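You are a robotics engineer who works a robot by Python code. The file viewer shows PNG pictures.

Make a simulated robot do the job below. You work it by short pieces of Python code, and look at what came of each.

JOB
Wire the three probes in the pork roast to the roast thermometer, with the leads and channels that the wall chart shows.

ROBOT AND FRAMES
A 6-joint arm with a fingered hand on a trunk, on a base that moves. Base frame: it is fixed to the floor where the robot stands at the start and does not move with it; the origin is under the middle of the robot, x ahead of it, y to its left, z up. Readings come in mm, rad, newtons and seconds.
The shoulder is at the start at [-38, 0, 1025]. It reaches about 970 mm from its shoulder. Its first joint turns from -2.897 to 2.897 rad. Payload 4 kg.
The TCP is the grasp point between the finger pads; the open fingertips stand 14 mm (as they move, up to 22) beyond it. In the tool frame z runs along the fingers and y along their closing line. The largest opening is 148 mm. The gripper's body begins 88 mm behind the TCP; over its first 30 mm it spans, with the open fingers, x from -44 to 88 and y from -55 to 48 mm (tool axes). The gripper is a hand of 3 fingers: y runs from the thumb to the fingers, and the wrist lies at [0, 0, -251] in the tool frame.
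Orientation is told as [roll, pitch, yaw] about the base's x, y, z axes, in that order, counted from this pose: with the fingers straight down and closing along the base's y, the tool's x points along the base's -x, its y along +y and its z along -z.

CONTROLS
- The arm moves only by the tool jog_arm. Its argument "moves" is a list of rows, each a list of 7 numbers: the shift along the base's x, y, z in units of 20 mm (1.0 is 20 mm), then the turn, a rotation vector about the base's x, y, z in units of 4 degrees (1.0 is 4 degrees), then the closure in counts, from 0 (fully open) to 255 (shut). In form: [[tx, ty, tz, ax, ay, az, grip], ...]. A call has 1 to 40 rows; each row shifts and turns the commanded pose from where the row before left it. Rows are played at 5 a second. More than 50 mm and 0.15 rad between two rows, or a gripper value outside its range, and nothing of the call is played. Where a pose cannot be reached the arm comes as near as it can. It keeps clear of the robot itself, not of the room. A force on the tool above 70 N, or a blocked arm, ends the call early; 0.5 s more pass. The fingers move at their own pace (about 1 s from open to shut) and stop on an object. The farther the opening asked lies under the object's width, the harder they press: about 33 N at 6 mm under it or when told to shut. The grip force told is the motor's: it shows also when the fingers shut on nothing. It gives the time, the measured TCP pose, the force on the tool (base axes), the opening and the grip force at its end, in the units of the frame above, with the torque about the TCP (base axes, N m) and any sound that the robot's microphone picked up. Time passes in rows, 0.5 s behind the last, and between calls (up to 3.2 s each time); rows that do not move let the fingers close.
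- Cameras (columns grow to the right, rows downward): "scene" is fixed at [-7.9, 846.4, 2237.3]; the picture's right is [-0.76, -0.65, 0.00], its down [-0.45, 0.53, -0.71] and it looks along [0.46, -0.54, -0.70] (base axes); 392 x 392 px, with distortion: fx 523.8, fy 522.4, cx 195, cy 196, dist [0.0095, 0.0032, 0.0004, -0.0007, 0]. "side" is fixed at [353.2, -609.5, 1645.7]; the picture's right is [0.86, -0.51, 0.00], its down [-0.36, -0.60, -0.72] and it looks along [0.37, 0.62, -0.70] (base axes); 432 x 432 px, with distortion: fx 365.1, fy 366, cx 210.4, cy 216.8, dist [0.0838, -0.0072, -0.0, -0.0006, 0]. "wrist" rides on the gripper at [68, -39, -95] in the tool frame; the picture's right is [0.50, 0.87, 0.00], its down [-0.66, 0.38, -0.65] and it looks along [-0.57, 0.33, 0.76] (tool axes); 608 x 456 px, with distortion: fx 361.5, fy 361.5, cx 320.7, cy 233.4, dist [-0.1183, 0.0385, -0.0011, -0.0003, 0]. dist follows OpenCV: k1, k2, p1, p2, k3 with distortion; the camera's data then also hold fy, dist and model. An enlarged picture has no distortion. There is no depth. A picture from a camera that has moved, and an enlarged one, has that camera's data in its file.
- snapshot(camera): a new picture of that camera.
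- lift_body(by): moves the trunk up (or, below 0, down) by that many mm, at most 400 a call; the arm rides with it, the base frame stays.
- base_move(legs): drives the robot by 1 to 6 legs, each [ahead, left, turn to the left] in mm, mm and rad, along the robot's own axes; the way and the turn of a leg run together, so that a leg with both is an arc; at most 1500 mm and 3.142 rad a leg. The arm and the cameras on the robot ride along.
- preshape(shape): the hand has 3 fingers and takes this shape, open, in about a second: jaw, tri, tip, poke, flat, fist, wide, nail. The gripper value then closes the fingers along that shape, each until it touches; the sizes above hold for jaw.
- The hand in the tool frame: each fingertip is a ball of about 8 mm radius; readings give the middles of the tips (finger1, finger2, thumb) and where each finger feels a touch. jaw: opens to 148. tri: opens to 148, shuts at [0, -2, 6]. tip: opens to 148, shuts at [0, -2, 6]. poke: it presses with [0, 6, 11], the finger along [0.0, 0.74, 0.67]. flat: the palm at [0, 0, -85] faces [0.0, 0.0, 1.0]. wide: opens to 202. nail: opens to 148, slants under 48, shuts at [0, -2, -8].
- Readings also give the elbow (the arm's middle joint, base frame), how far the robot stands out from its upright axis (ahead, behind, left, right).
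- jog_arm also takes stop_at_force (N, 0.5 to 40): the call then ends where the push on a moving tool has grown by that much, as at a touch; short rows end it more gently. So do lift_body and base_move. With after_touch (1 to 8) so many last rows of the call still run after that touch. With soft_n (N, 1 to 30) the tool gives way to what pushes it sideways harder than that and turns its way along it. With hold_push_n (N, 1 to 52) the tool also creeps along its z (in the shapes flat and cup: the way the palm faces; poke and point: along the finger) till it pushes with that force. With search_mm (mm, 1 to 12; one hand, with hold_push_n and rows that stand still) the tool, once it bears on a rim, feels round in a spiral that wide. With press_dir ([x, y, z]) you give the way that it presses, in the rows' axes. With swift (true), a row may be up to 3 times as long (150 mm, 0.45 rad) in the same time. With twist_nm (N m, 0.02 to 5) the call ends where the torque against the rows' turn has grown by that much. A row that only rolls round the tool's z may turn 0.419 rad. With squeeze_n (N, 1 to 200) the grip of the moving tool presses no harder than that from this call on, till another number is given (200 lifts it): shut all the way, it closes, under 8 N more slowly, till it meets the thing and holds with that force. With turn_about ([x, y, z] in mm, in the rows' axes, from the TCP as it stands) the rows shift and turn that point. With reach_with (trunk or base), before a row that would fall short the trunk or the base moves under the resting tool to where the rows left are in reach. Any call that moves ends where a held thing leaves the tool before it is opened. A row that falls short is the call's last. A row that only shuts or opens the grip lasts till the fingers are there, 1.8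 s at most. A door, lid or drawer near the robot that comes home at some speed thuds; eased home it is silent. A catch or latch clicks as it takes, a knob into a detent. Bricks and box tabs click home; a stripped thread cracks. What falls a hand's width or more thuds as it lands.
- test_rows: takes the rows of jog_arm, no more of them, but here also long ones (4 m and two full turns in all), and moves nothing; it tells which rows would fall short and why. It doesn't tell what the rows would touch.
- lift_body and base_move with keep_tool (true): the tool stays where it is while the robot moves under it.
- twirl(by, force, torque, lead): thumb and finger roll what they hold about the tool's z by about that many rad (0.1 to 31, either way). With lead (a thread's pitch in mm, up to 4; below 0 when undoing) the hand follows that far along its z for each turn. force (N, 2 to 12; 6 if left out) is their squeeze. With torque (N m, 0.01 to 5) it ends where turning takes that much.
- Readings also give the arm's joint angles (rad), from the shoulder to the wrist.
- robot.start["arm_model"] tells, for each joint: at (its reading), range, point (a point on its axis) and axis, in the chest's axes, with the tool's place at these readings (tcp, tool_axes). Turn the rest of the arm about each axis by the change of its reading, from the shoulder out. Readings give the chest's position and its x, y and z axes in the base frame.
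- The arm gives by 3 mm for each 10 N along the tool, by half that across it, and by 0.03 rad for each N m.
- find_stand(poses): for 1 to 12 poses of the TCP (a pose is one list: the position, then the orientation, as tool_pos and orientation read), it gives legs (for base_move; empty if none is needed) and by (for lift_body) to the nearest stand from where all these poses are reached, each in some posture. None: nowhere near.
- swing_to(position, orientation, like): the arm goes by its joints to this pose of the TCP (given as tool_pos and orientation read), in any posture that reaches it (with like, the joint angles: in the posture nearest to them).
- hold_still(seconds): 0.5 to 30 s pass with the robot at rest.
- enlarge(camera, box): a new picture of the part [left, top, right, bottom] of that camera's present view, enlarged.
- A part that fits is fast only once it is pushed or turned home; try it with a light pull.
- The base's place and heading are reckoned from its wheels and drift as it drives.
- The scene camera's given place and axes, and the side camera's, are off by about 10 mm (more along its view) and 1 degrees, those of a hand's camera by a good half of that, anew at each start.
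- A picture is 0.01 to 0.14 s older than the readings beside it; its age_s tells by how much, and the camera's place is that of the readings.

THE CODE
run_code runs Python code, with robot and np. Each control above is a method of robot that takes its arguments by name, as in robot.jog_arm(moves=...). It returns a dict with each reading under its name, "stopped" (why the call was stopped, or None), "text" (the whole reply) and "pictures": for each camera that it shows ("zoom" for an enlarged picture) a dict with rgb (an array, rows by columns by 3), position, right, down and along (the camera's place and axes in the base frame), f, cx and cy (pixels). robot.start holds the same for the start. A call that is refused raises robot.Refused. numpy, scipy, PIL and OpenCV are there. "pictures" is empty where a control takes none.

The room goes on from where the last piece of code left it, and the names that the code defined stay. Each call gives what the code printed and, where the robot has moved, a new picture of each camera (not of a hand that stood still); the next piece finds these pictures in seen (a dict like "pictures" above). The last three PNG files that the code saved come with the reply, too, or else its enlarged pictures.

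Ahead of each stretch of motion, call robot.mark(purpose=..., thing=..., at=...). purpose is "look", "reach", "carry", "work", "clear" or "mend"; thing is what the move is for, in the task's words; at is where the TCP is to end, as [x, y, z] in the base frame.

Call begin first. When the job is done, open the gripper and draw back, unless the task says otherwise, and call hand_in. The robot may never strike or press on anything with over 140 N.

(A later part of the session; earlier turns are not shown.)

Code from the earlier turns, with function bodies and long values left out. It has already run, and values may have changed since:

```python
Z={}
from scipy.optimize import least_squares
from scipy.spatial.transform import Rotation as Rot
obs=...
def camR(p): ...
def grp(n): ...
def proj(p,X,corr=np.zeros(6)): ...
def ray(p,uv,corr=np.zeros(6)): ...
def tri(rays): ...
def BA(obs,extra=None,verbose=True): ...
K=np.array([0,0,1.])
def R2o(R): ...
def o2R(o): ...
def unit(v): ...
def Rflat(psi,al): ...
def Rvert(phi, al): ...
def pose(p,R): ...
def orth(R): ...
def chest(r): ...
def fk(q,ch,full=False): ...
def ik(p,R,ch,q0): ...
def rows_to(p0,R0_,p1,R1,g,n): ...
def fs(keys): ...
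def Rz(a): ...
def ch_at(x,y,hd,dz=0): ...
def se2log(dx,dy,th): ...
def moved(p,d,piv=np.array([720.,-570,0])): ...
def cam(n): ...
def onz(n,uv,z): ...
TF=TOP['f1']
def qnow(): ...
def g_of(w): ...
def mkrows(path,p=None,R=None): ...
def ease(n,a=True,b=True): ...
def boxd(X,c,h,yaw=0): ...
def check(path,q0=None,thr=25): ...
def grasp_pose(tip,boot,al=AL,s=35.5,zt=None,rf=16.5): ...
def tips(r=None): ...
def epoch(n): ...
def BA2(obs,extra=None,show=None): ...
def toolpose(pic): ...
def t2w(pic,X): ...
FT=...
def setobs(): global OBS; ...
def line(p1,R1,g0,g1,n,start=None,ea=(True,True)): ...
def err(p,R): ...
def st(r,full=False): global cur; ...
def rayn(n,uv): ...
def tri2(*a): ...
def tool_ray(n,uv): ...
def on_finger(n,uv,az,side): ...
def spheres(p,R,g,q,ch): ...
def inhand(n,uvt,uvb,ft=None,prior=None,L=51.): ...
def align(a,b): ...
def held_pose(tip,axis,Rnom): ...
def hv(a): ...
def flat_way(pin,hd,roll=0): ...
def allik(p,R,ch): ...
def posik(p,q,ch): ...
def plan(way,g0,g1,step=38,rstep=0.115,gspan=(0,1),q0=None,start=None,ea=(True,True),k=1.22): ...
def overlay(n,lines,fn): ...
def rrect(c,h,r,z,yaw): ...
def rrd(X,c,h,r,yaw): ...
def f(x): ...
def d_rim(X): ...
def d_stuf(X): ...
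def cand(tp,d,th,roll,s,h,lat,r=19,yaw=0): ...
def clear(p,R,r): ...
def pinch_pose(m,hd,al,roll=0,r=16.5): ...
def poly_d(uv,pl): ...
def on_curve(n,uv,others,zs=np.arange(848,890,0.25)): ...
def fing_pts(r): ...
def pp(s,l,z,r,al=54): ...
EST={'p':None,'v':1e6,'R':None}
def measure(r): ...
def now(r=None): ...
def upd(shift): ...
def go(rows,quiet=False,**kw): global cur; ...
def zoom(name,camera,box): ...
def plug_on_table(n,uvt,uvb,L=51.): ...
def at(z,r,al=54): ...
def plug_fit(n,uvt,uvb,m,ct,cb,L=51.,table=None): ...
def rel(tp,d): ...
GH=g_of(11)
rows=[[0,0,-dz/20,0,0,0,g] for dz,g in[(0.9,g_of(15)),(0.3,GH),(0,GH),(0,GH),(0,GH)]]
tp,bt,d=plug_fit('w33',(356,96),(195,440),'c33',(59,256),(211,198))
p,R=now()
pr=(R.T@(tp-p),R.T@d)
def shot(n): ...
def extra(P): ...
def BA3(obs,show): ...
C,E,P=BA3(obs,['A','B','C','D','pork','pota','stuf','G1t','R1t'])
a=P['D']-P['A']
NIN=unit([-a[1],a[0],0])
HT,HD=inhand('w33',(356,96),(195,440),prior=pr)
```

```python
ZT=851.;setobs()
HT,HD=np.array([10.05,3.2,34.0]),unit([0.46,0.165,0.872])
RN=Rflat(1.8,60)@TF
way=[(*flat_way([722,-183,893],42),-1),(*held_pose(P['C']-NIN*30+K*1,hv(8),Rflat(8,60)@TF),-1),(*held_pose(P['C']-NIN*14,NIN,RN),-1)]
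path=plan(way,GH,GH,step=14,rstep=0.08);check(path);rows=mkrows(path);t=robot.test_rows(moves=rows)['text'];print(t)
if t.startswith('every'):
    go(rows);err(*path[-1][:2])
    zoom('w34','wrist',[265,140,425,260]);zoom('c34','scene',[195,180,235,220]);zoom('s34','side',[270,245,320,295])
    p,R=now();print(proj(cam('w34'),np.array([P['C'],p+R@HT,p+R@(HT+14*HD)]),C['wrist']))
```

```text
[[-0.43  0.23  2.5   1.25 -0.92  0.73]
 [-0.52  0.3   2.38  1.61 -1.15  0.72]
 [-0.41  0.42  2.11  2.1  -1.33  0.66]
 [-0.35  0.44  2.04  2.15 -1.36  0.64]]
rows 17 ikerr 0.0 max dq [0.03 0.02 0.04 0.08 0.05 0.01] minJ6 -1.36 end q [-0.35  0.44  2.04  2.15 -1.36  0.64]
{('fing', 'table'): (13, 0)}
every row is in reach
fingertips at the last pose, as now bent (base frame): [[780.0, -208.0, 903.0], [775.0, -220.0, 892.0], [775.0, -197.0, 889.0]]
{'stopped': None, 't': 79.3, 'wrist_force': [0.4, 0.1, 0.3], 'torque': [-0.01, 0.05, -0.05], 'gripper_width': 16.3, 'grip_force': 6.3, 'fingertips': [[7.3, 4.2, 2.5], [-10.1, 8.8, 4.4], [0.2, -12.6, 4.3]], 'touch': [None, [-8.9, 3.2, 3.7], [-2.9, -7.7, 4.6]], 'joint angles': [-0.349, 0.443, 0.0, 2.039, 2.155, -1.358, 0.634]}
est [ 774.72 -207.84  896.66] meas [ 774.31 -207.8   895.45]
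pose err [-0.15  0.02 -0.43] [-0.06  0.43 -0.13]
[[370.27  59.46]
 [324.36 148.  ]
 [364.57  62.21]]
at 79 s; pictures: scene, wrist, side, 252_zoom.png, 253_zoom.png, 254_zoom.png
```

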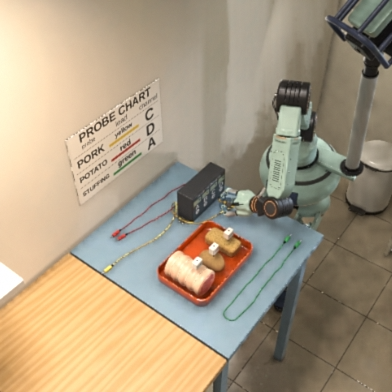

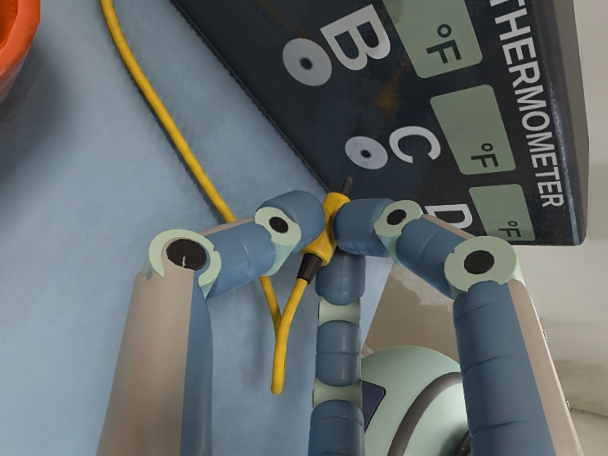

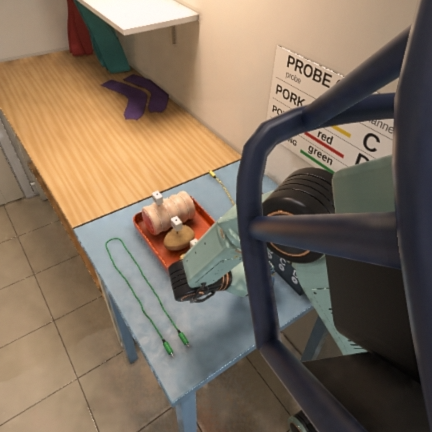

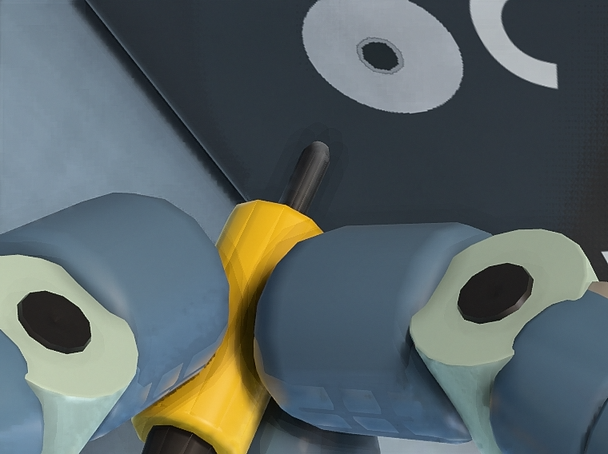

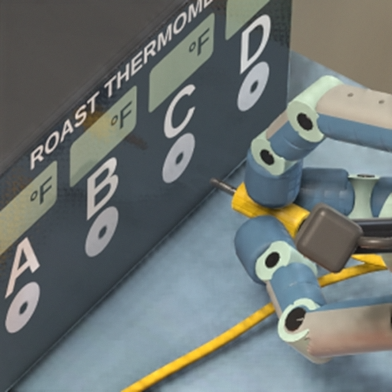

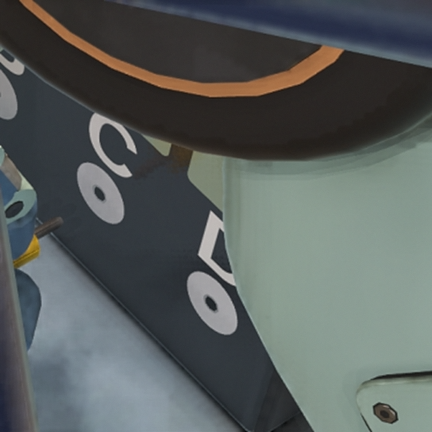

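```python
def reltip(sock,views):
    rs=[]
    for n,ut,us in views:
        off=proj(cam(n),sock,C[grp(n)])-np.array(us);rs.append(rayn(n,np.array(ut)+off))
    w=[3. if v[0][0]=='w' else 1. for v in views]
    A=np.zeros((3,3));b=np.zeros(3)
    for (o,v),k in zip(rs,w): M=k*(np.eye(3)-np.outer(v,v));A+=M;b+=M@o
    X=np.linalg.solve(A,b);print('tip-socket',X-sock,'res',[round(float(np.linalg.norm(np.cross(X-o,v))),2) for o,v in rs]);return X
LFT=np.cross(K,NIN)
X=reltip(P['C'],[('w34',(321,146),(380,56)),('c34',(213,181),(179,158)),('s34',(61,220),(100,193))]);v=X-P['C'];print('along',v@NIN,'left',v@LFT,'up',v[2])
p,R=now();v=p+R@HT-P['C'];print('model: along',v@NIN,'left',v@LFT,'up',v[2])
a=unit(onz('s34',(61,220),890)-onz('s34',(36,233),890));print('side heading',np.degrees(np.arctan2(a[1],a[0])))
```

```text
tip-socket [-14.95  -0.15  -2.2 ] res [0.31, 0.77, 0.26]
along -14.947691355772822 left 0.3108843265193587 up -2.197289400014597
model: along -14.203650033287055 left -0.061758320064521276 up -0.6953439937935855
side heading -1.4448664479926905
at 79 s; pictures: none, as the robot has not moved
```

```python
def shift(v,n,g,still=0):
    v=np.array(v,float)/20/n;return [[*map(float,v),0,0,0,g]]*n+[[0,0,0,0,0,0,g]]*still
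robot.mark(purpose='work',thing='yellow lead plug into channel C',at=[float(a) for a in now()[0]+NIN*28])
go(shift(NIN*11.5+K*1.8-LFT*0.2,3,GH))
zoom('w35','wrist',[295,140,399,218]);zoom('c35','scene',[200,185,230,215]);zoom('s35','side',[268,255,300,287])
```

```text
{'stopped': None, 't': 80.2, 'wrist_force': [0.4, -0.8, -0.4], 'torque': [-0.03, 0.04, -0.02], 'gripper_width': 16.3, 'grip_force': 5.9, 'fingertips': [[7.3, 4.2, 2.5], [-10.1, 8.8, 4.4], [0.2, -12.6, 4.3]], 'touch': [None, [-7.9, 2.7, 4.4], [-3.5, -8.5, 5.0]], 'joint angles': [-0.325, 0.429, 0.0, 2.056, 2.136, -1.342, 0.627]}
est [ 786.25 -207.74  898.24] meas [ 786.33 -207.91  897.51]
at 80 s; pictures: scene, wrist, side, 258_zoom.png, 259_zoom.png, 260_zoom.png
```

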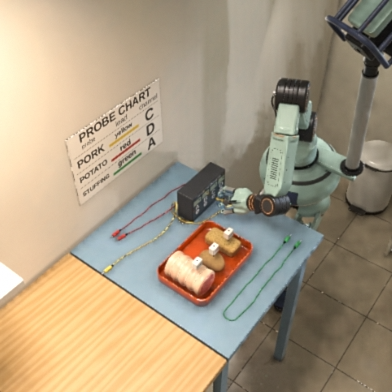

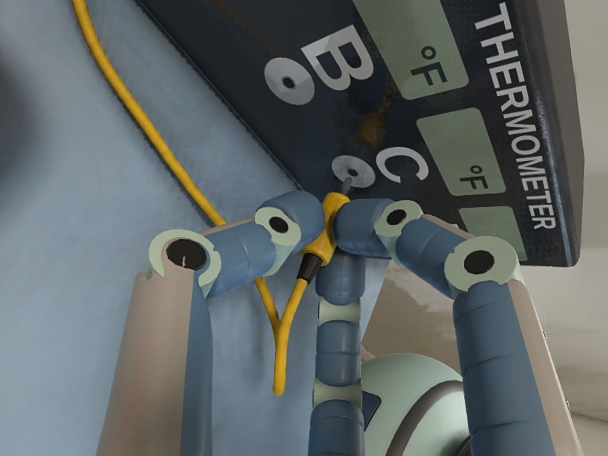

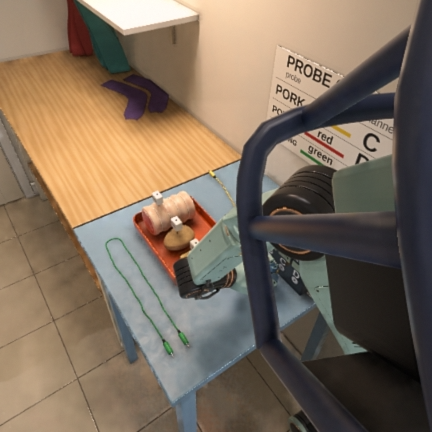

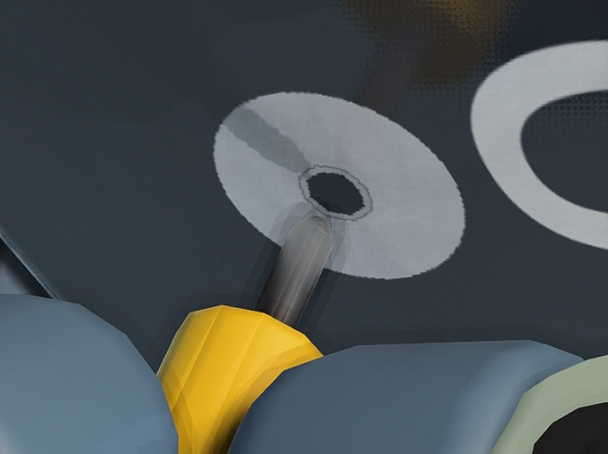

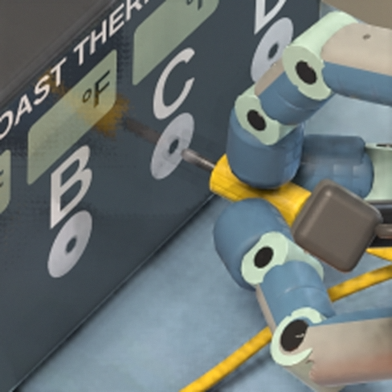

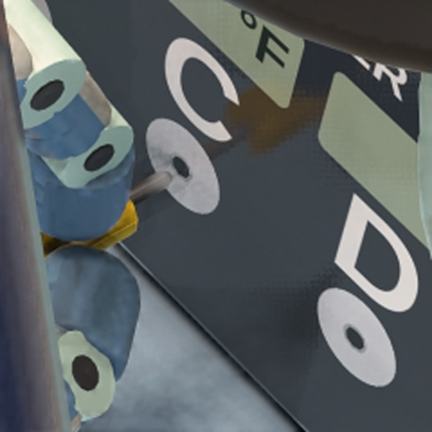

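```python
X=reltip(P['C'],[('w35',(320,219),(335,193)),('c35',(185,153),(173,146)),('s35',(168,176),(181,167))]);v=X-P['C'];print('along',v@NIN,'left',v@LFT,'up',v[2])
corr=-(v-NIN*(v@NIN));corr=corr*min(1,1.0/np.linalg.norm(corr))
p_before=now()[0];gap=-(v@NIN)
rows=shift(corr+NIN*1.0,1,GH)+shift(NIN*(gap+14.5),8,GH)
go(rows,stop_at_force=5);print('advance',(now()[0]-p_before)@NIN,'gap was',gap)
zoom('w36','wrist',[275,150,415,255]);zoom('c36','scene',[198,183,228,213]);zoom('s36','side',[268,252,300,284])
```

```text
tip-socket [-3.27  0.05 -0.07] res [0.37, 0.87, 0.33]
along -3.2695284843457593 left 0.1521749383406731 up -0.07285489049127136
{'stopped': "stopped in row 8: the force on the tool changed by as much as was asked; the commanded pose now lies on the row's line, as far along as the tool got", 't': 82.3, 'wrist_force': [-1.3, 0.0, -0.6], 'torque': [-0.01, 0.0, -0.01], 'gripper_width': 16.4, 'grip_force': 5.9, 'fingertips': [[7.3, 4.2, 2.5], [-10.1, 8.8, 4.4], [0.2, -12.6, 4.3]], 'touch': [None, [-8.1, 3.0, 3.8], [-2.7, -8.0, 4.5]], 'joint angles': [-0.298, 0.421, 0.0, 2.066, 2.115, -1.326, 0.621]}
est [ 798.25 -207.55  899.14] meas [ 798.25 -207.55  899.14]
advance 12.006472545122396 gap was 3.2695284843457593
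at 82 s; pictures: scene, wrist, side, 264_zoom.png, 265_zoom.png, 266_zoom.png
```

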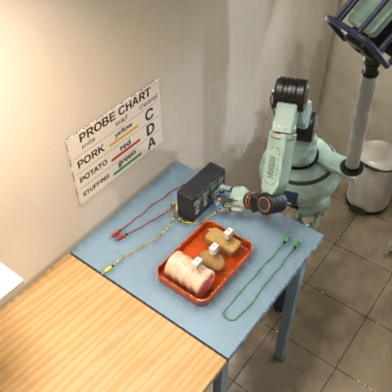

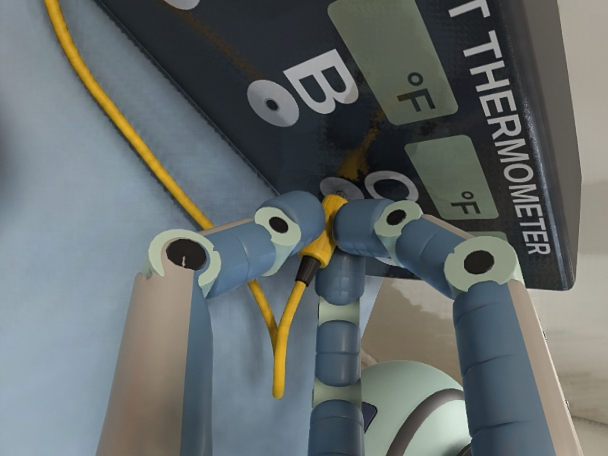

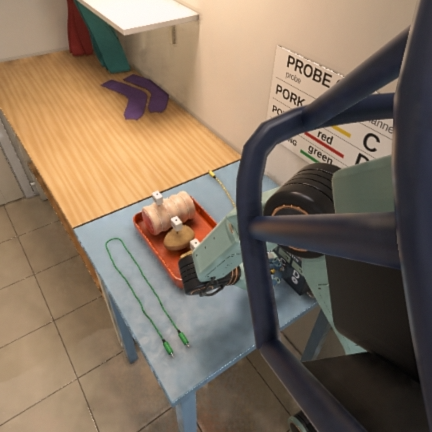

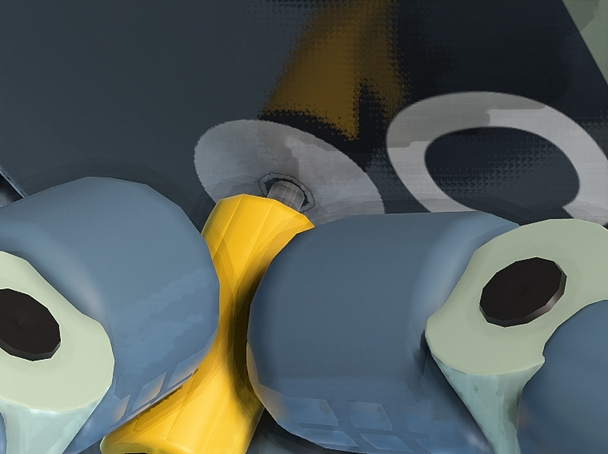

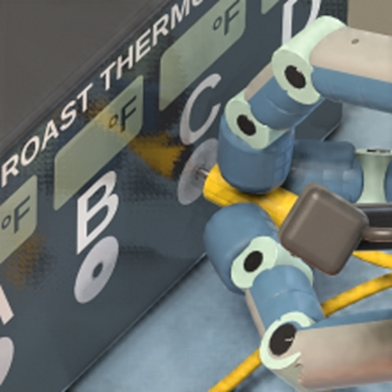

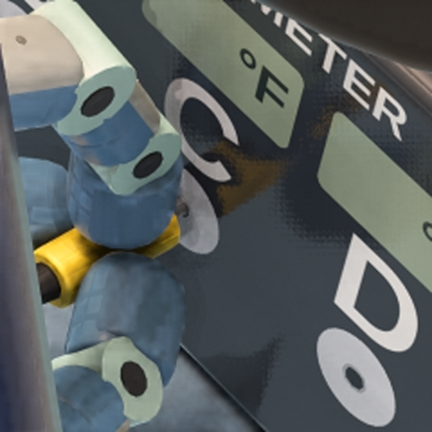

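```python
p_before=now()[0]
go(shift([0,0,0],1,GH)+shift(NIN*11,8,GH),stop_at_force=15,squeeze_n=12);print('advance',(now()[0]-p_before)@NIN)
zoom('w37','wrist',[255,150,415,270]);zoom('c37','scene',[198,183,228,213]);zoom('s37','side',[268,252,300,284])
```

```text
{'stopped': None, 't': 84.3, 'wrist_force': [-7.1, -0.5, 2.8], 'torque': [0.0, 0.08, -0.05], 'gripper_width': 14.4, 'grip_force': 12.0, 'fingertips': [[2.1, 2.3, -0.4], [-7.2, 8.2, 3.8], [0.5, -10.1, 2.6]], 'touch': [None, [-7.1, 3.1, 7.6], [-3.4, -6.0, 3.9]], 'joint angles': [-0.279, 0.414, 0.0, 2.075, 2.103, -1.316, 0.616]}
est [ 807.25 -207.15  899.09] meas [ 805.32 -207.09  899.04]
advance 9.007146856815334
at 84 s; pictures: scene, wrist, side, 270_zoom.png, 271_zoom.png, 272_zoom.png
```

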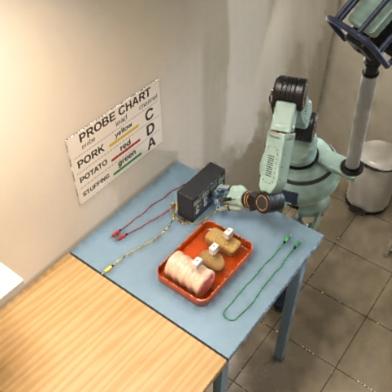

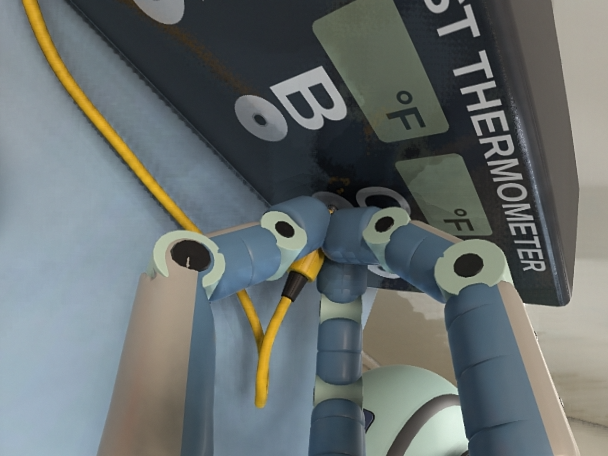

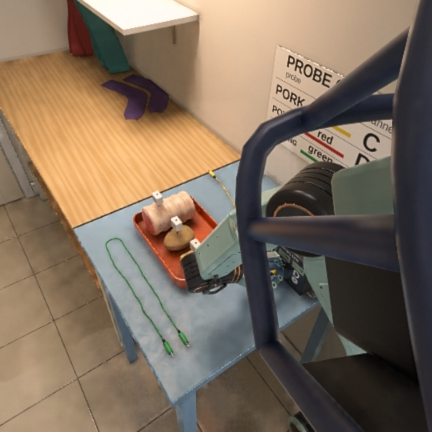

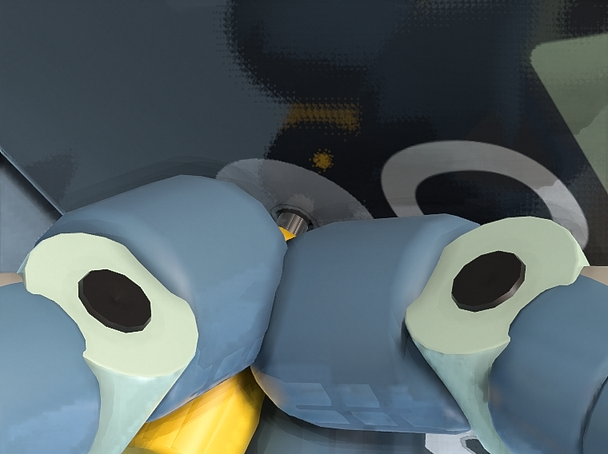

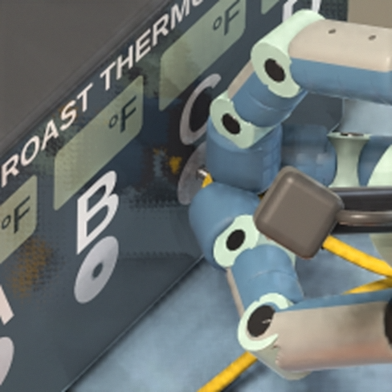

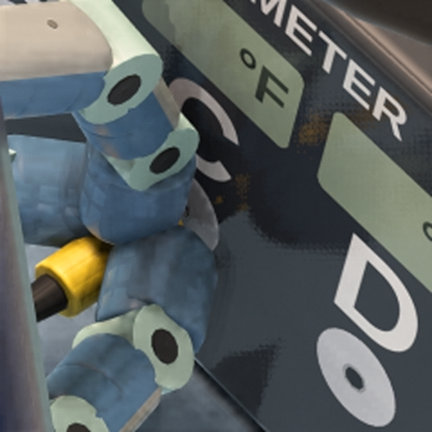

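```python
zoom('w37b','wrist',[255,215,375,305]);zoom('s37b','side',[262,255,294,287]);zoom('c37b','scene',[205,188,245,228])
for n,uv in[('w36',(287,190)),('w37',(293,219))]:
    o,v=rayn(n,uv);x=o+v*((P['C']-o)@NIN)/(v@NIN);print(n,'hole',x-P['C'])
print(tips()-P['C'])
```

```text
w36 hole [-0.01  0.35  1.33]
w37 hole [-0.07  2.11  1.81]
[[-18.23  -0.68  12.99]
 [-17.65 -10.49   6.48]
 [-18.74   9.31   4.91]]
at 84 s; pictures: 274_zoom.png, 275_zoom.png, 276_zoom.png
```

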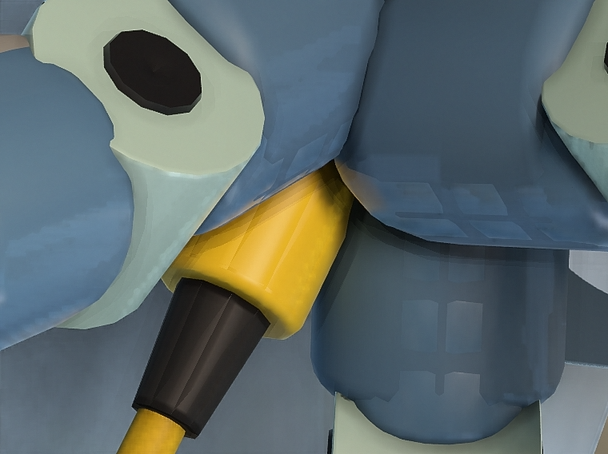

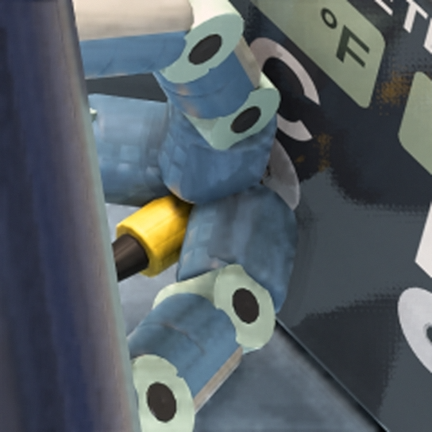

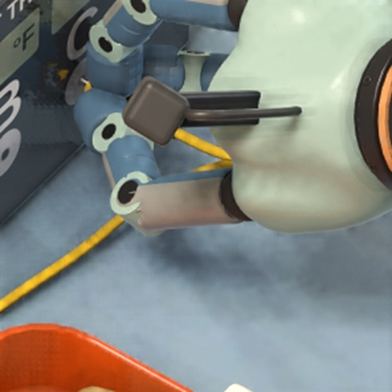

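```python
X=reltip(P['C'],[('w36',(257,212),(287,190)),('s36',(170,233),(186,212)),('c36',(212,184),(201,174))]);v=X-P['C'];print('front (before) along',v@NIN,'left',v@LFT,'up',v[2])
x,e=tri2(('w37b',(228,298)),('s37b',(130,255)));v=x-P['C'];print('rear along',v@NIN,'left',v@LFT,'up',v[2],e)
def ring(c,th,axis=None,roll=0):
    """pose with the middle of the three tips at c, tool th degrees off the axis"""
    Rv=Rot.from_rotvec(NIN*np.radians(roll)).as_matrix()@Rflat(1.8,90-th);return np.array(c)-Rv[:,2]*6,Rv@TF
p,R=now();G6=g_of(20)
path=[(p-NIN*3-K*1,R,G6),(p-NIN*6-K*4,R,G6)]
tg=ring(P['C']-NIN*43,14)
path+=line(*tg,G6,G6,6,start=path[-1][:2])
check(path)
for p_,R_,g in path: print((fing_pts(18)[0][[0,6,12]]@R_.T+p_-P['C']).round(1).tolist())
rows=mkrows(path);print(robot.test_rows(moves=rows)['text'])
```

```text
tip-socket [-2.98 -0.34 -2.74] res [0.46, 1.05, 0.63]
front (before) along -2.985490309968199 left -0.2435452781953872 up -2.742885792797665
rear along -31.837558217812457 left -0.3675884763014682 up -2.1032760541814923 [1.75, 1.75]
rows 8 ikerr 0.0 max dq [0.03 0.03 0.01 0.02 0.04 0.03] minJ6 -1.53 end q [-0.41  0.6   2.05  2.01 -1.53  0.78]
{('fing', 'thermo'): (-4, 0), ('fing', 'table'): (14, 7), ('palm', 'table'): (18, 7)}
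[[-5.4, -0.9, 21.2], [-19.5, -15.7, -2.4], [-17.7, 15.4, -2.4]]
[[-8.4, -1.0, 18.2], [-22.5, -15.8, -5.4], [-20.7, 15.3, -5.4]]
[[-12.3, -1.0, 18.1], [-25.4, -16.0, -5.9], [-23.9, 15.2, -5.8]]
[[-18.2, -1.0, 18.0], [-29.7, -16.2, -6.6], [-28.8, 14.9, -6.5]]
[[-24.1, -1.1, 17.9], [-34.1, -16.5, -7.3], [-33.7, 14.7, -7.2]]
[[-30.1, -1.1, 17.8], [-38.4, -16.7, -7.9], [-38.6, 14.5, -7.8]]
[[-35.7, -1.2, 17.6], [-42.6, -16.9, -8.5], [-43.3, 14.3, -8.4]]
[[-38.6, -1.2, 17.5], [-44.7, -17.0, -8.7], [-45.6, 14.2, -8.7]]
every row is in reach
fingertips at the last pose, as now bent (base frame): [[777.0, -210.0, 893.0], [780.0, -219.0, 888.0], [777.0, -200.0, 885.0]]
at 84 s; pictures: scene, wrist, side
```

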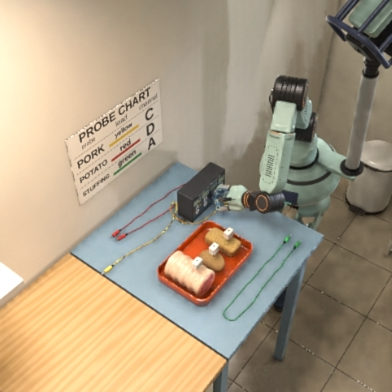

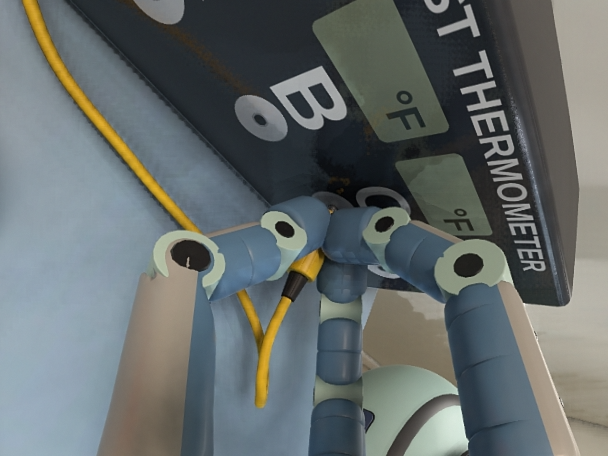

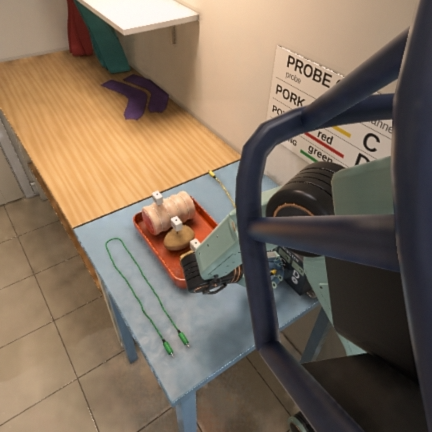

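```python
path=[(p-NIN*4-K*1,R,G6),(p-NIN*7.5-K*4,R,G6)]
tg=ring(P['C']-NIN*44.5-K*1.2,14)
path+=line(*tg,G6,G6,6,start=path[-1][:2])
robot.mark(purpose='mend',thing='yellow lead plug in channel C',at=[float(a) for a in tg[0]])
EST['p']=measure(cur)[0]+NIN*2;EST['v']=1.
go(mkrows(path));print(tips()-P['C'])
zoom('w38','wrist',[275,120,435,240]);zoom('c38','scene',[200,185,235,220]);zoom('s38','side',[262,255,294,287])
```

```text
{'stopped': None, 't': 86.4, 'wrist_force': [0.1, 0.2, 3.7], 'torque': [0.0, -0.02, 0.03], 'gripper_width': 19.1, 'grip_force': 0.0, 'fingertips': [[3.7, 2.8, 0.7], [-8.8, 9.9, 3.3], [-0.2, -11.5, 3.8]], 'touch': [[0.2, 2.6, 7.2], None, None], 'joint angles': [-0.408, 0.6, 0.0, 2.046, 2.016, -1.532, 0.785]}
est [ 773.98 -208.85  889.73] meas [ 774.32 -208.95  889.61]
[[-47.38  -2.11   4.51]
 [-46.26 -14.46  -3.21]
 [-47.18   8.36  -6.43]]
at 86 s; pictures: scene, wrist, side, 281_zoom.png, 282_zoom.png, 283_zoom.png
```

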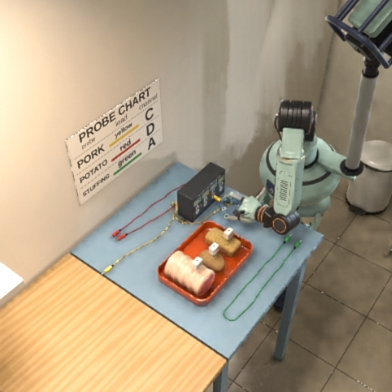

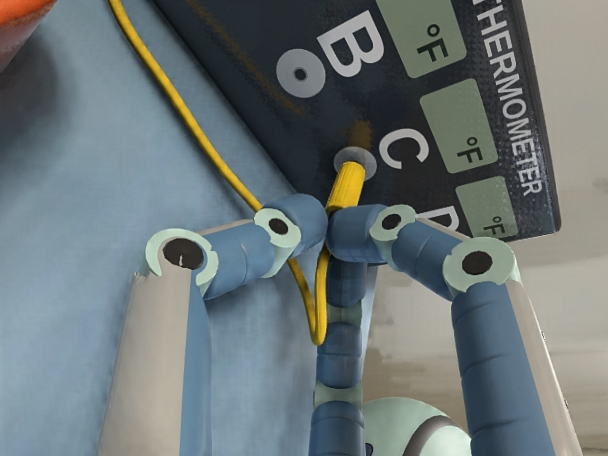

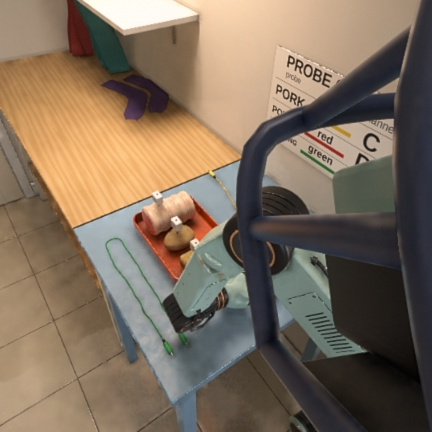

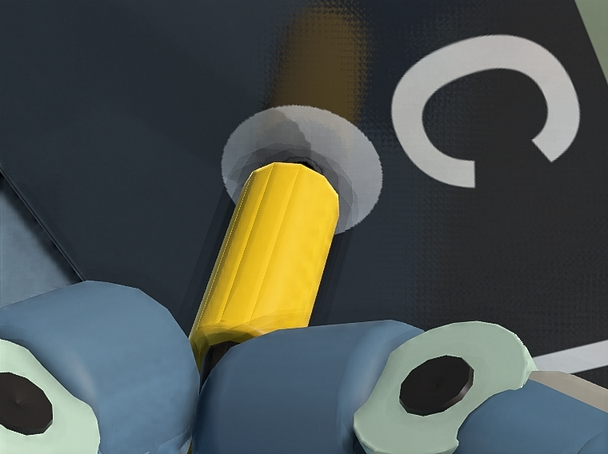

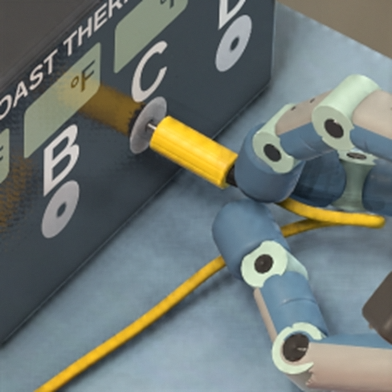

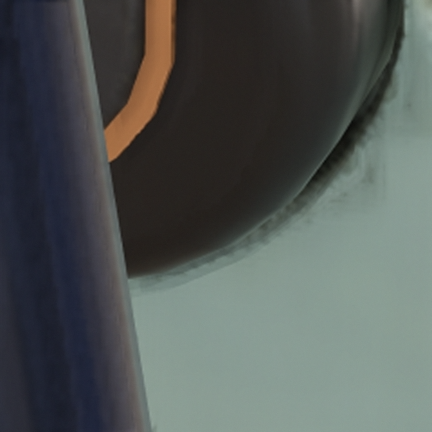

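```python
go([[0,0,0,0,0,0,g_of(34)]]*2);print(tips()-P['C'])
zoom('w39','wrist',[275,120,435,240]);zoom('c39','scene',[200,185,235,220])
```

```text
{'stopped': None, 't': 87.3, 'wrist_force': [-0.1, 0.1, 0.1], 'mean force': [-0.23, -0.32, 0.78], 'torque': [0.0, 0.0, -0.03], 'gripper_width': 33.3, 'grip_force': 0.2, 'fingertips': [[20.9, 11.4, 5.1], [-21.4, 12.1, 6.2], [-0.5, -24.3, 5.8]], 'joint angles': [-0.408, 0.602, 0.0, 2.046, 2.018, -1.531, 0.785]}
est [ 774.18 -208.71  889.6 ] meas [ 774.48 -208.5   889.39]
[[-38.32   0.38  22.18]
 [-45.39 -21.55 -13.32]
 [-46.94  20.39 -13.29]]
at 87 s; pictures: scene, wrist, side, 287_zoom.png, 288_zoom.png
```

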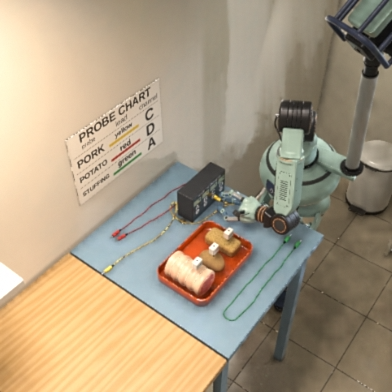

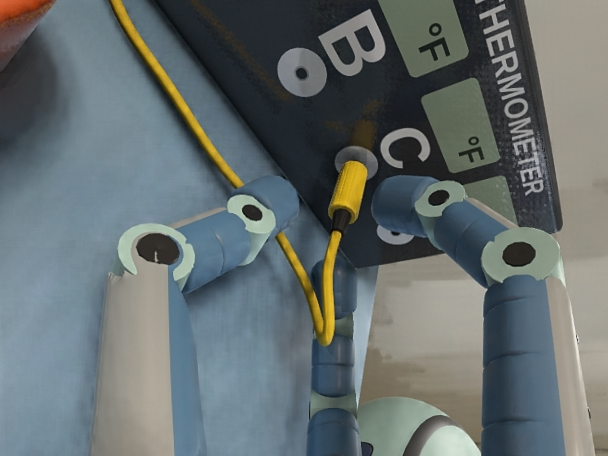

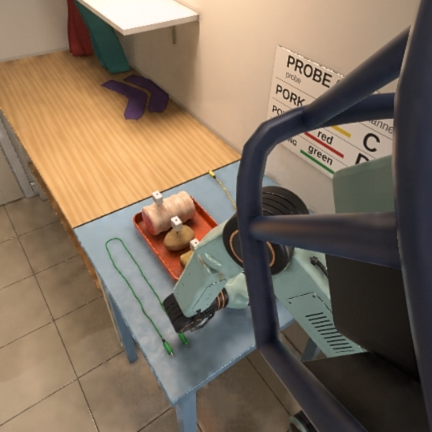

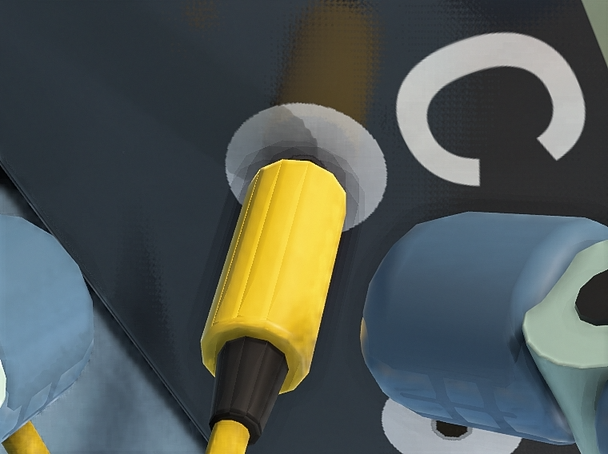

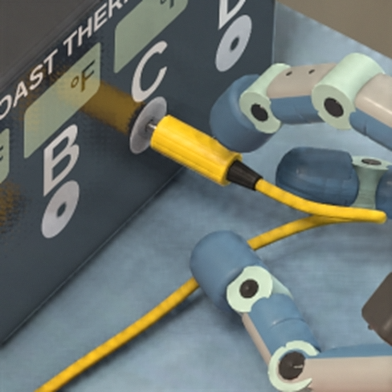

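```python
def on_axis(n,uv,sock,ax):
    o,v=rayn(n,uv);X=tri([(o,v),(np.array(sock,float),ax)]);return round(float((X-sock)@ax),1),(2*(X-sock-ax*((X-sock)@ax))).round(1)
print('boot end',on_axis('w39',(235,425),P['C'],NIN),on_axis('c39',(257,183),P['C'],NIN),'rear',on_axis('w39',(257,358),P['C'],NIN),on_axis('c39',(229,171),P['C'],NIN))
robot.mark(purpose='work',thing='yellow lead plug into channel C',at=[float(a) for a in now()[0]+NIN*12])
G7=g_of(4)
rows=[[0.1,0,0.03,0,0,0,g_of(20)],[0.05,0,0.02,0,0,0,g_of(11)],[0,0,0,0,0,0,G7],[0,0,0,0,0,0,G7],[0,0,0,0,0,0,G7]]
go(rows,squeeze_n=8);print(tips()-P['C']);zoom('w40','wrist',[275,120,435,240])
p_before=now()[0]
go(shift(NIN*18,9,G7),stop_at_force=20);print('advance',(now()[0]-p_before)@NIN);print(tips()-P['C'])
zoom('w41','wrist',[275,120,435,240]);zoom('c41','scene',[200,185,235,220])
```

```text
boot end (-43.8, array([ 0. , -0.1,  0.2])) (-43.5, array([-0. ,  0.4, -0.3])) rear (-33.6, array([ 0. , -0.4,  0.5])) (-32.9, array([-0. ,  1. , -0.8]))
{'stopped': None, 't': 89.3, 'wrist_force': [-2.4, -0.5, 1.3], 'mean force': [-1.11, -0.07, 0.93], 'torque': [0.0, -0.06, 0.0], 'gripper_width': 3.2, 'grip_force': 2.4, 'fingertips': [[9.2, 5.6, 5.5], [-8.5, 5.2, 5.4], [-0.6, -9.3, 5.3]], 'touch': [[6.1, 4.7, 13.1], [-3.5, 0.5, 6.5], [-0.2, -3.0, 6.2]], 'joint angles': [-0.405, 0.6, 0.0, 2.049, 2.014, -1.529, 0.785]}
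est [ 777.21 -208.74  890.24] meas [ 777.3  -208.82  889.41]
[[-39.36  -0.79   9.24]
 [-42.93  -9.42  -5.79]
 [-43.59   7.07  -6.2 ]]
{'stopped': "stopped in row 9: the force on the tool changed by as much as was asked; the commanded pose now lies on the row's line, as far along as the tool got", 't': 91.9, 'wrist_force': [-9.2, -1.3, 4.4], 'torque': [0.03, -0.11, 0.0], 'gripper_width': 2.9, 'grip_force': 4.6, 'fingertips': [[5.8, 4.6, 4.9], [-9.7, 5.3, 6.4], [0.2, -10.8, 6.3]], 'touch': [[3.0, 2.4, 11.0], [-6.2, 0.9, 7.2], [-2.5, -4.8, 6.7]], 'joint angles': [-0.386, 0.59, 0.0, 2.061, 1.995, -1.524, 0.784], 'heard': 'snap'}
est [ 785.87 -208.35  892.79] meas [ 785.87 -208.35  892.79]
advance 8.66862284696034
[[-31.77  -1.57   9.87]
 [-33.13  -9.95  -3.2 ]
 [-33.66   8.93  -2.64]]
at 92 s; pictures: scene, wrist, side, 292_zoom.png, 295_zoom.png, 296_zoom.png
```

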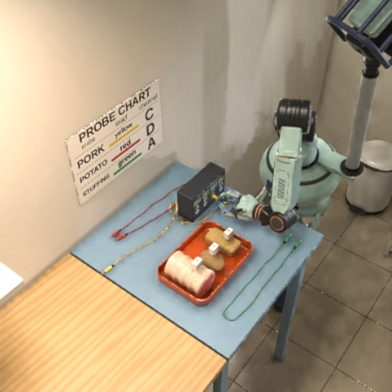

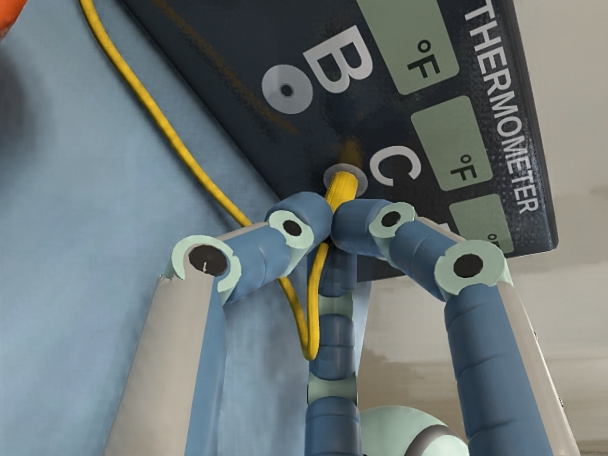

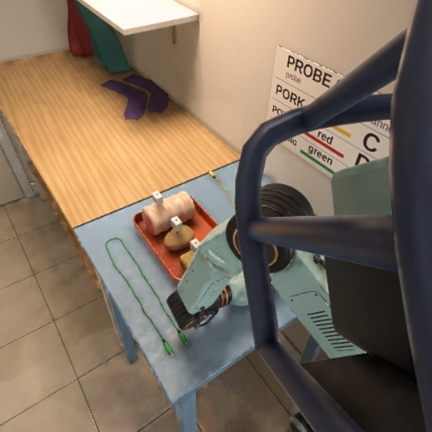

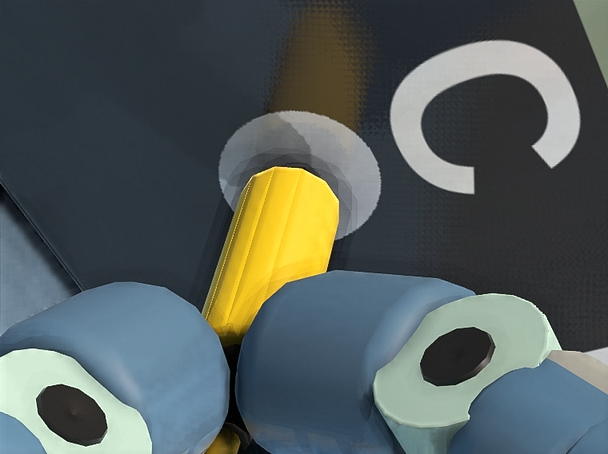

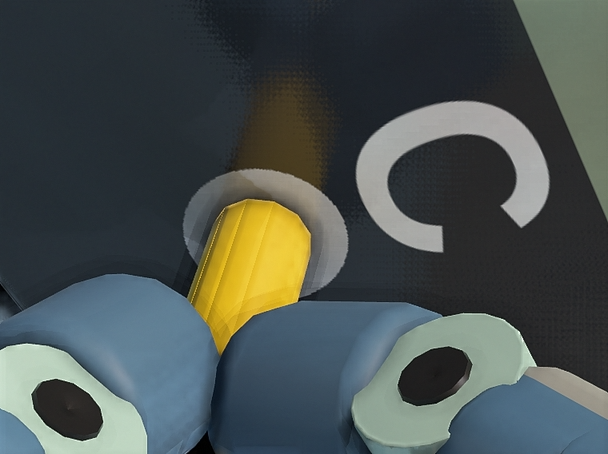

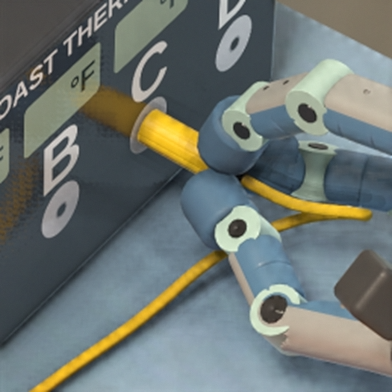

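```python
go(shift(-NIN*5.5,3,G7,still=3));print(tips()-P['C'])
zoom('c42a','scene',[200,185,235,220]);zoom('c42','scene',[88,215,153,280]);zoom('c42b','scene',[95,165,205,275]);zoom('s42','side',[195,155,255,215])
```

```text
{'stopped': None, 't': 93.1, 'wrist_force': [-0.8, 0.4, 2.2], 'mean force': [-0.64, 0.12, 2.32], 'torque': [0.0, -0.05, 0.0], 'gripper_width': 3.2, 'grip_force': 0.6, 'fingertips': [[7.7, 5.1, 5.0], [-7.7, 5.9, 7.3], [0.2, -10.8, 6.3]], 'touch': [[5.8, 3.8, 13.0], [-2.9, 2.1, 6.5], [0.8, -3.4, 6.0]], 'joint angles': [-0.393, 0.597, 0.0, 2.058, 2.0, -1.524, 0.789]}
est [ 781.46 -208.56  891.5 ] meas [ 782.51 -208.6   890.26]
[[-34.22  -1.43   9.17]
 [-34.8   -9.84  -3.94]
 [-36.68   8.52  -5.16]]
at 93 s; pictures: scene, wrist, side, 301_zoom.png, 302_zoom.png, 303_zoom.png
```

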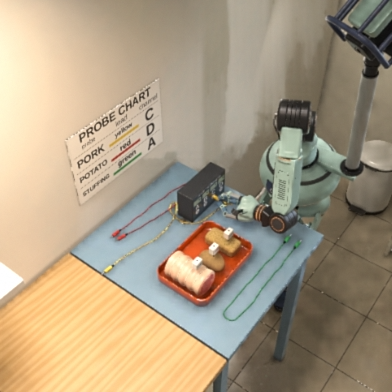

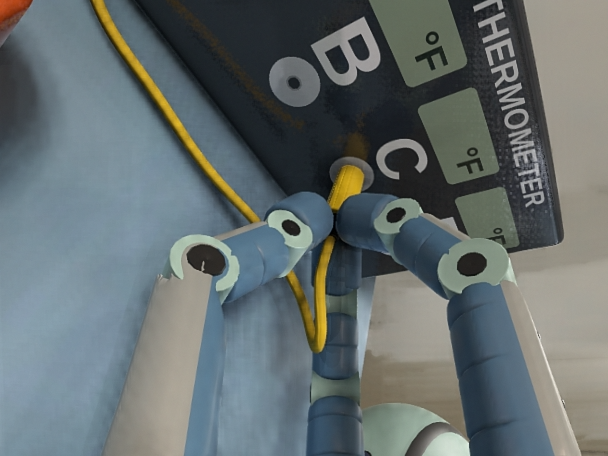

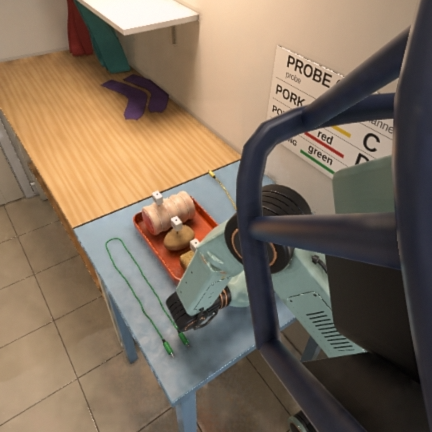

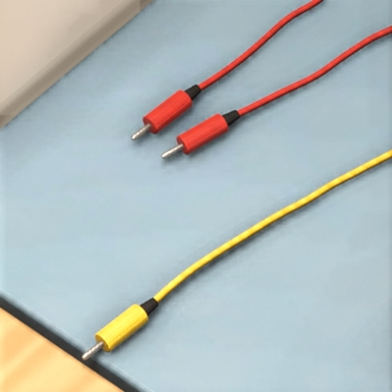

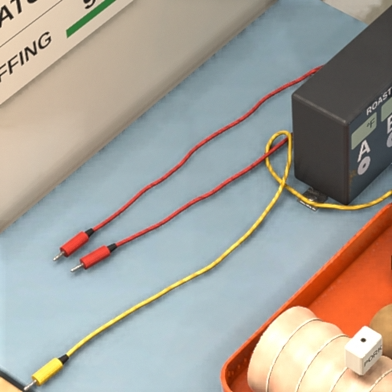

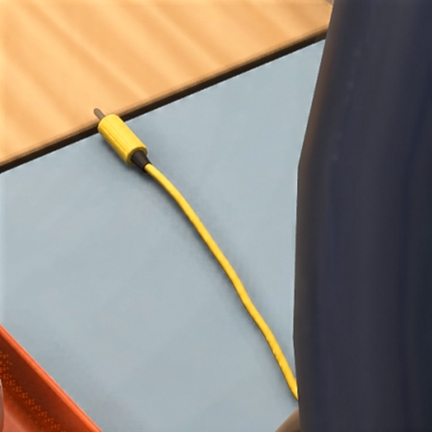

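```python
tp,e=tri2(('c42',(84,357)),('s42',(96,110)));bt,e2=tri2(('c42',(156,300)),('s42',(146,166)));print(tp,e,bt,e2,np.linalg.norm(tp-bt))
print([tri2(('c42',a),('s_yr',b)) for a,b in[((164,157),(269,142)),((133,138),(302,126))]],P['R1t'],P['R2t'])
d=unit((tp-bt)*[1,1,0]);hd=np.degrees(np.arctan2(d[1],d[0]));print(hd)
AL=55;ZF=859.8   # fingertip centre when standing on the table
m=tp-d*33.5;m[2]=ZF
pg,Rg=pinch_pose(m,hd,AL,roll=2,r=20);print(pg,allik(pg,Rg,chest(cur)))
p,R=now();G2=g_of(24)
start=(p+np.array([-3,0,22.]),R)
way=[(p+np.array([-5,8,75.]),None),(*flat_way([775,-60,985],25),-1),(np.array([830,110,970.]),None),(pg+K*22-d*8,Rg,1)]
path=[(p,R,g_of(20)),(p+K*2,R,g_of(34)),(p+np.array([-1,0,9.]),R,g_of(34)),(*start,g_of(34))]+plan(way,g_of(34),G2,start=start,ea=(False,True),step=40,rstep=0.12,gspan=(.5,.6))
check(path);rows=mkrows(path);print(len(rows),np.abs(np.array(rows)[:,:3]).max()*20);print(robot.test_rows(moves=rows)['text'])
```

```text
[903.38 275.91 857.52] [0.08, 0.08] [899.85 225.09 858.6 ] [0.06, 0.06] 50.94946896047458
[(array([970.63, 149.08, 856.11]), [0.07, 0.07]), (array([994.61, 150.26, 856.43]), [0.2, 0.2])] [970.19 149.45 857.01] [994.23 150.28 857.01]
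86.02087656213052
[901.52 243.28 871.43] [array([ 0.3 ,  0.91,  1.03,  1.29,  0.21, -0.26]), array([ 0.3 ,  0.91,  1.03, -1.86, -0.21,  2.88])]
[[-0.41  0.54  2.06  2.01 -1.55  0.75]
 [-0.42  0.32  2.13  1.98 -1.47  0.6 ]
 [-0.29  0.35  1.82  1.89 -1.25  0.2 ]
 [ 0.03  0.44  1.63  1.56 -0.48 -0.03]
 [ 0.31  0.85  1.09  1.27  0.22 -0.24]]
rows 23 ikerr 0.0 max dq [0.06 0.14 0.1  0.06 0.14 0.12] minJ6 -1.55 end q [ 0.31  0.85  1.09  1.27  0.22 -0.24]
{('fing', 'thermo'): (21, 1), ('fing', 'table'): (14, 0), ('palm', 'table'): (18, 0)}
23 35.119349668933964
every row is in reach
fingertips at the last pose, as now bent (base frame): [[903.0, 245.0, 897.0], [911.0, 238.0, 885.0], [893.0, 238.0, 885.0]]
at 93 s; pictures: scene, wrist, side
```

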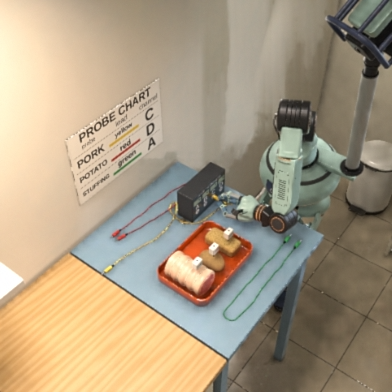

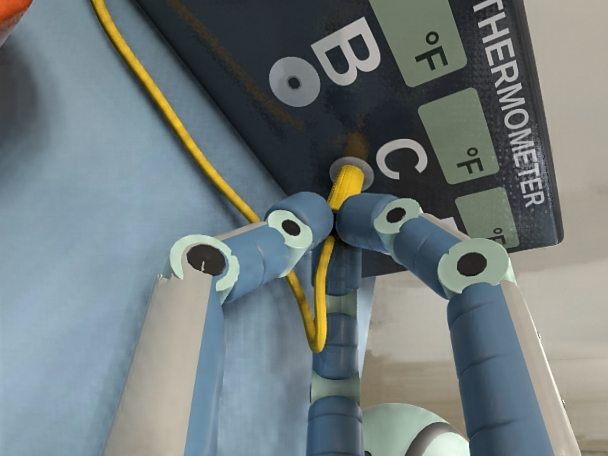

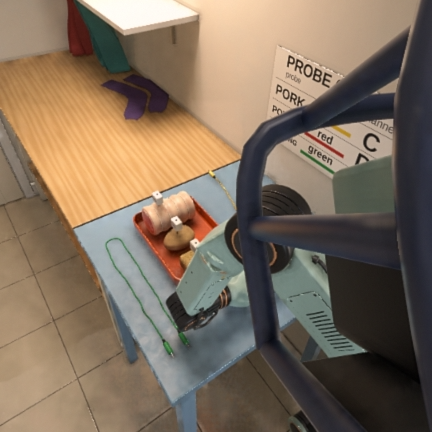

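```python
G8=g_of(34)
pathc=[(p,R,g_of(20)),(p+K*2,R,G8),(p+np.array([-1,0,10.]),R,G8),(p+np.array([-3,0,26.]),R,G8),(p+np.array([-4,2,48.]),R,G8)]
robot.mark(purpose='clear',thing='yellow lead plug in channel C',at=[float(a) for a in pathc[-1][0]])
go(mkrows(pathc))
way=[(p+np.array([-5,30,90.]),None)]+way[1:]
path=plan(way,G8,G2,step=40,rstep=0.12,gspan=(.5,.55));check(path)
robot.mark(purpose='reach',thing='yellow lead, second plug',at=[float(a) for a in pg])
go(mkrows(path));err(*path[-1][:2])
zoom('w43','wrist',[205,120,445,300]);zoom('c43','scene',[92,245,132,285]);zoom('c43b','scene',[170,170,250,250])
```

```text
{'stopped': None, 't': 95.3, 'wrist_force': [-0.4, -0.3, -0.2], 'torque': [-0.04, 0.0, -0.01], 'gripper_width': 32.1, 'grip_force': 0.1, 'fingertips': [[20.0, 12.7, 6.8], [-22.2, 12.5, 6.1], [-0.4, -25.2, 6.0]], 'joint angles': [-0.408, 0.483, 0.0, 2.063, 2.018, -1.576, 0.695]}
est [ 777.79 -206.39  939.1 ] meas [ 778.39 -206.08  938.39]
[[-0.41  0.48  2.06  2.02 -1.58  0.69]
 [-0.4   0.31  2.06  1.98 -1.48  0.55]
 [-0.3   0.35  1.82  1.89 -1.25  0.2 ]
 [ 0.03  0.44  1.64  1.56 -0.48 -0.03]
 [ 0.31  0.85  1.09  1.27  0.22 -0.25]]
rows 18 ikerr 0.0 max dq [0.07 0.08 0.1  0.07 0.15 0.12] minJ6 -1.58 end q [ 0.31  0.85  1.09  1.27  0.22 -0.25]
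{('fing', 'table'): (21, 17)}
{'stopped': None, 't': 99.4, 'wrist_force': [-1.0, 0.3, 0.4], 'torque': [-0.02, -0.01, 0.02], 'gripper_width': 23.8, 'grip_force': 0.1, 'fingertips': [[16.7, 9.4, 5.7], [-17.2, 10.7, 6.0], [-0.3, -19.9, 5.5]], 'joint angles': [0.314, 0.852, 0.0, 1.086, 1.276, 0.223, -0.26]}
est [902.46 234.89 893.56] meas [903.29 234.66 893.63]
pose err [ 1.5  -0.41  0.13] [-0.04 -0.06  0.24]
at 99 s; pictures: scene, wrist, side, 311_zoom.png, 312_zoom.png, 313_zoom.png
```

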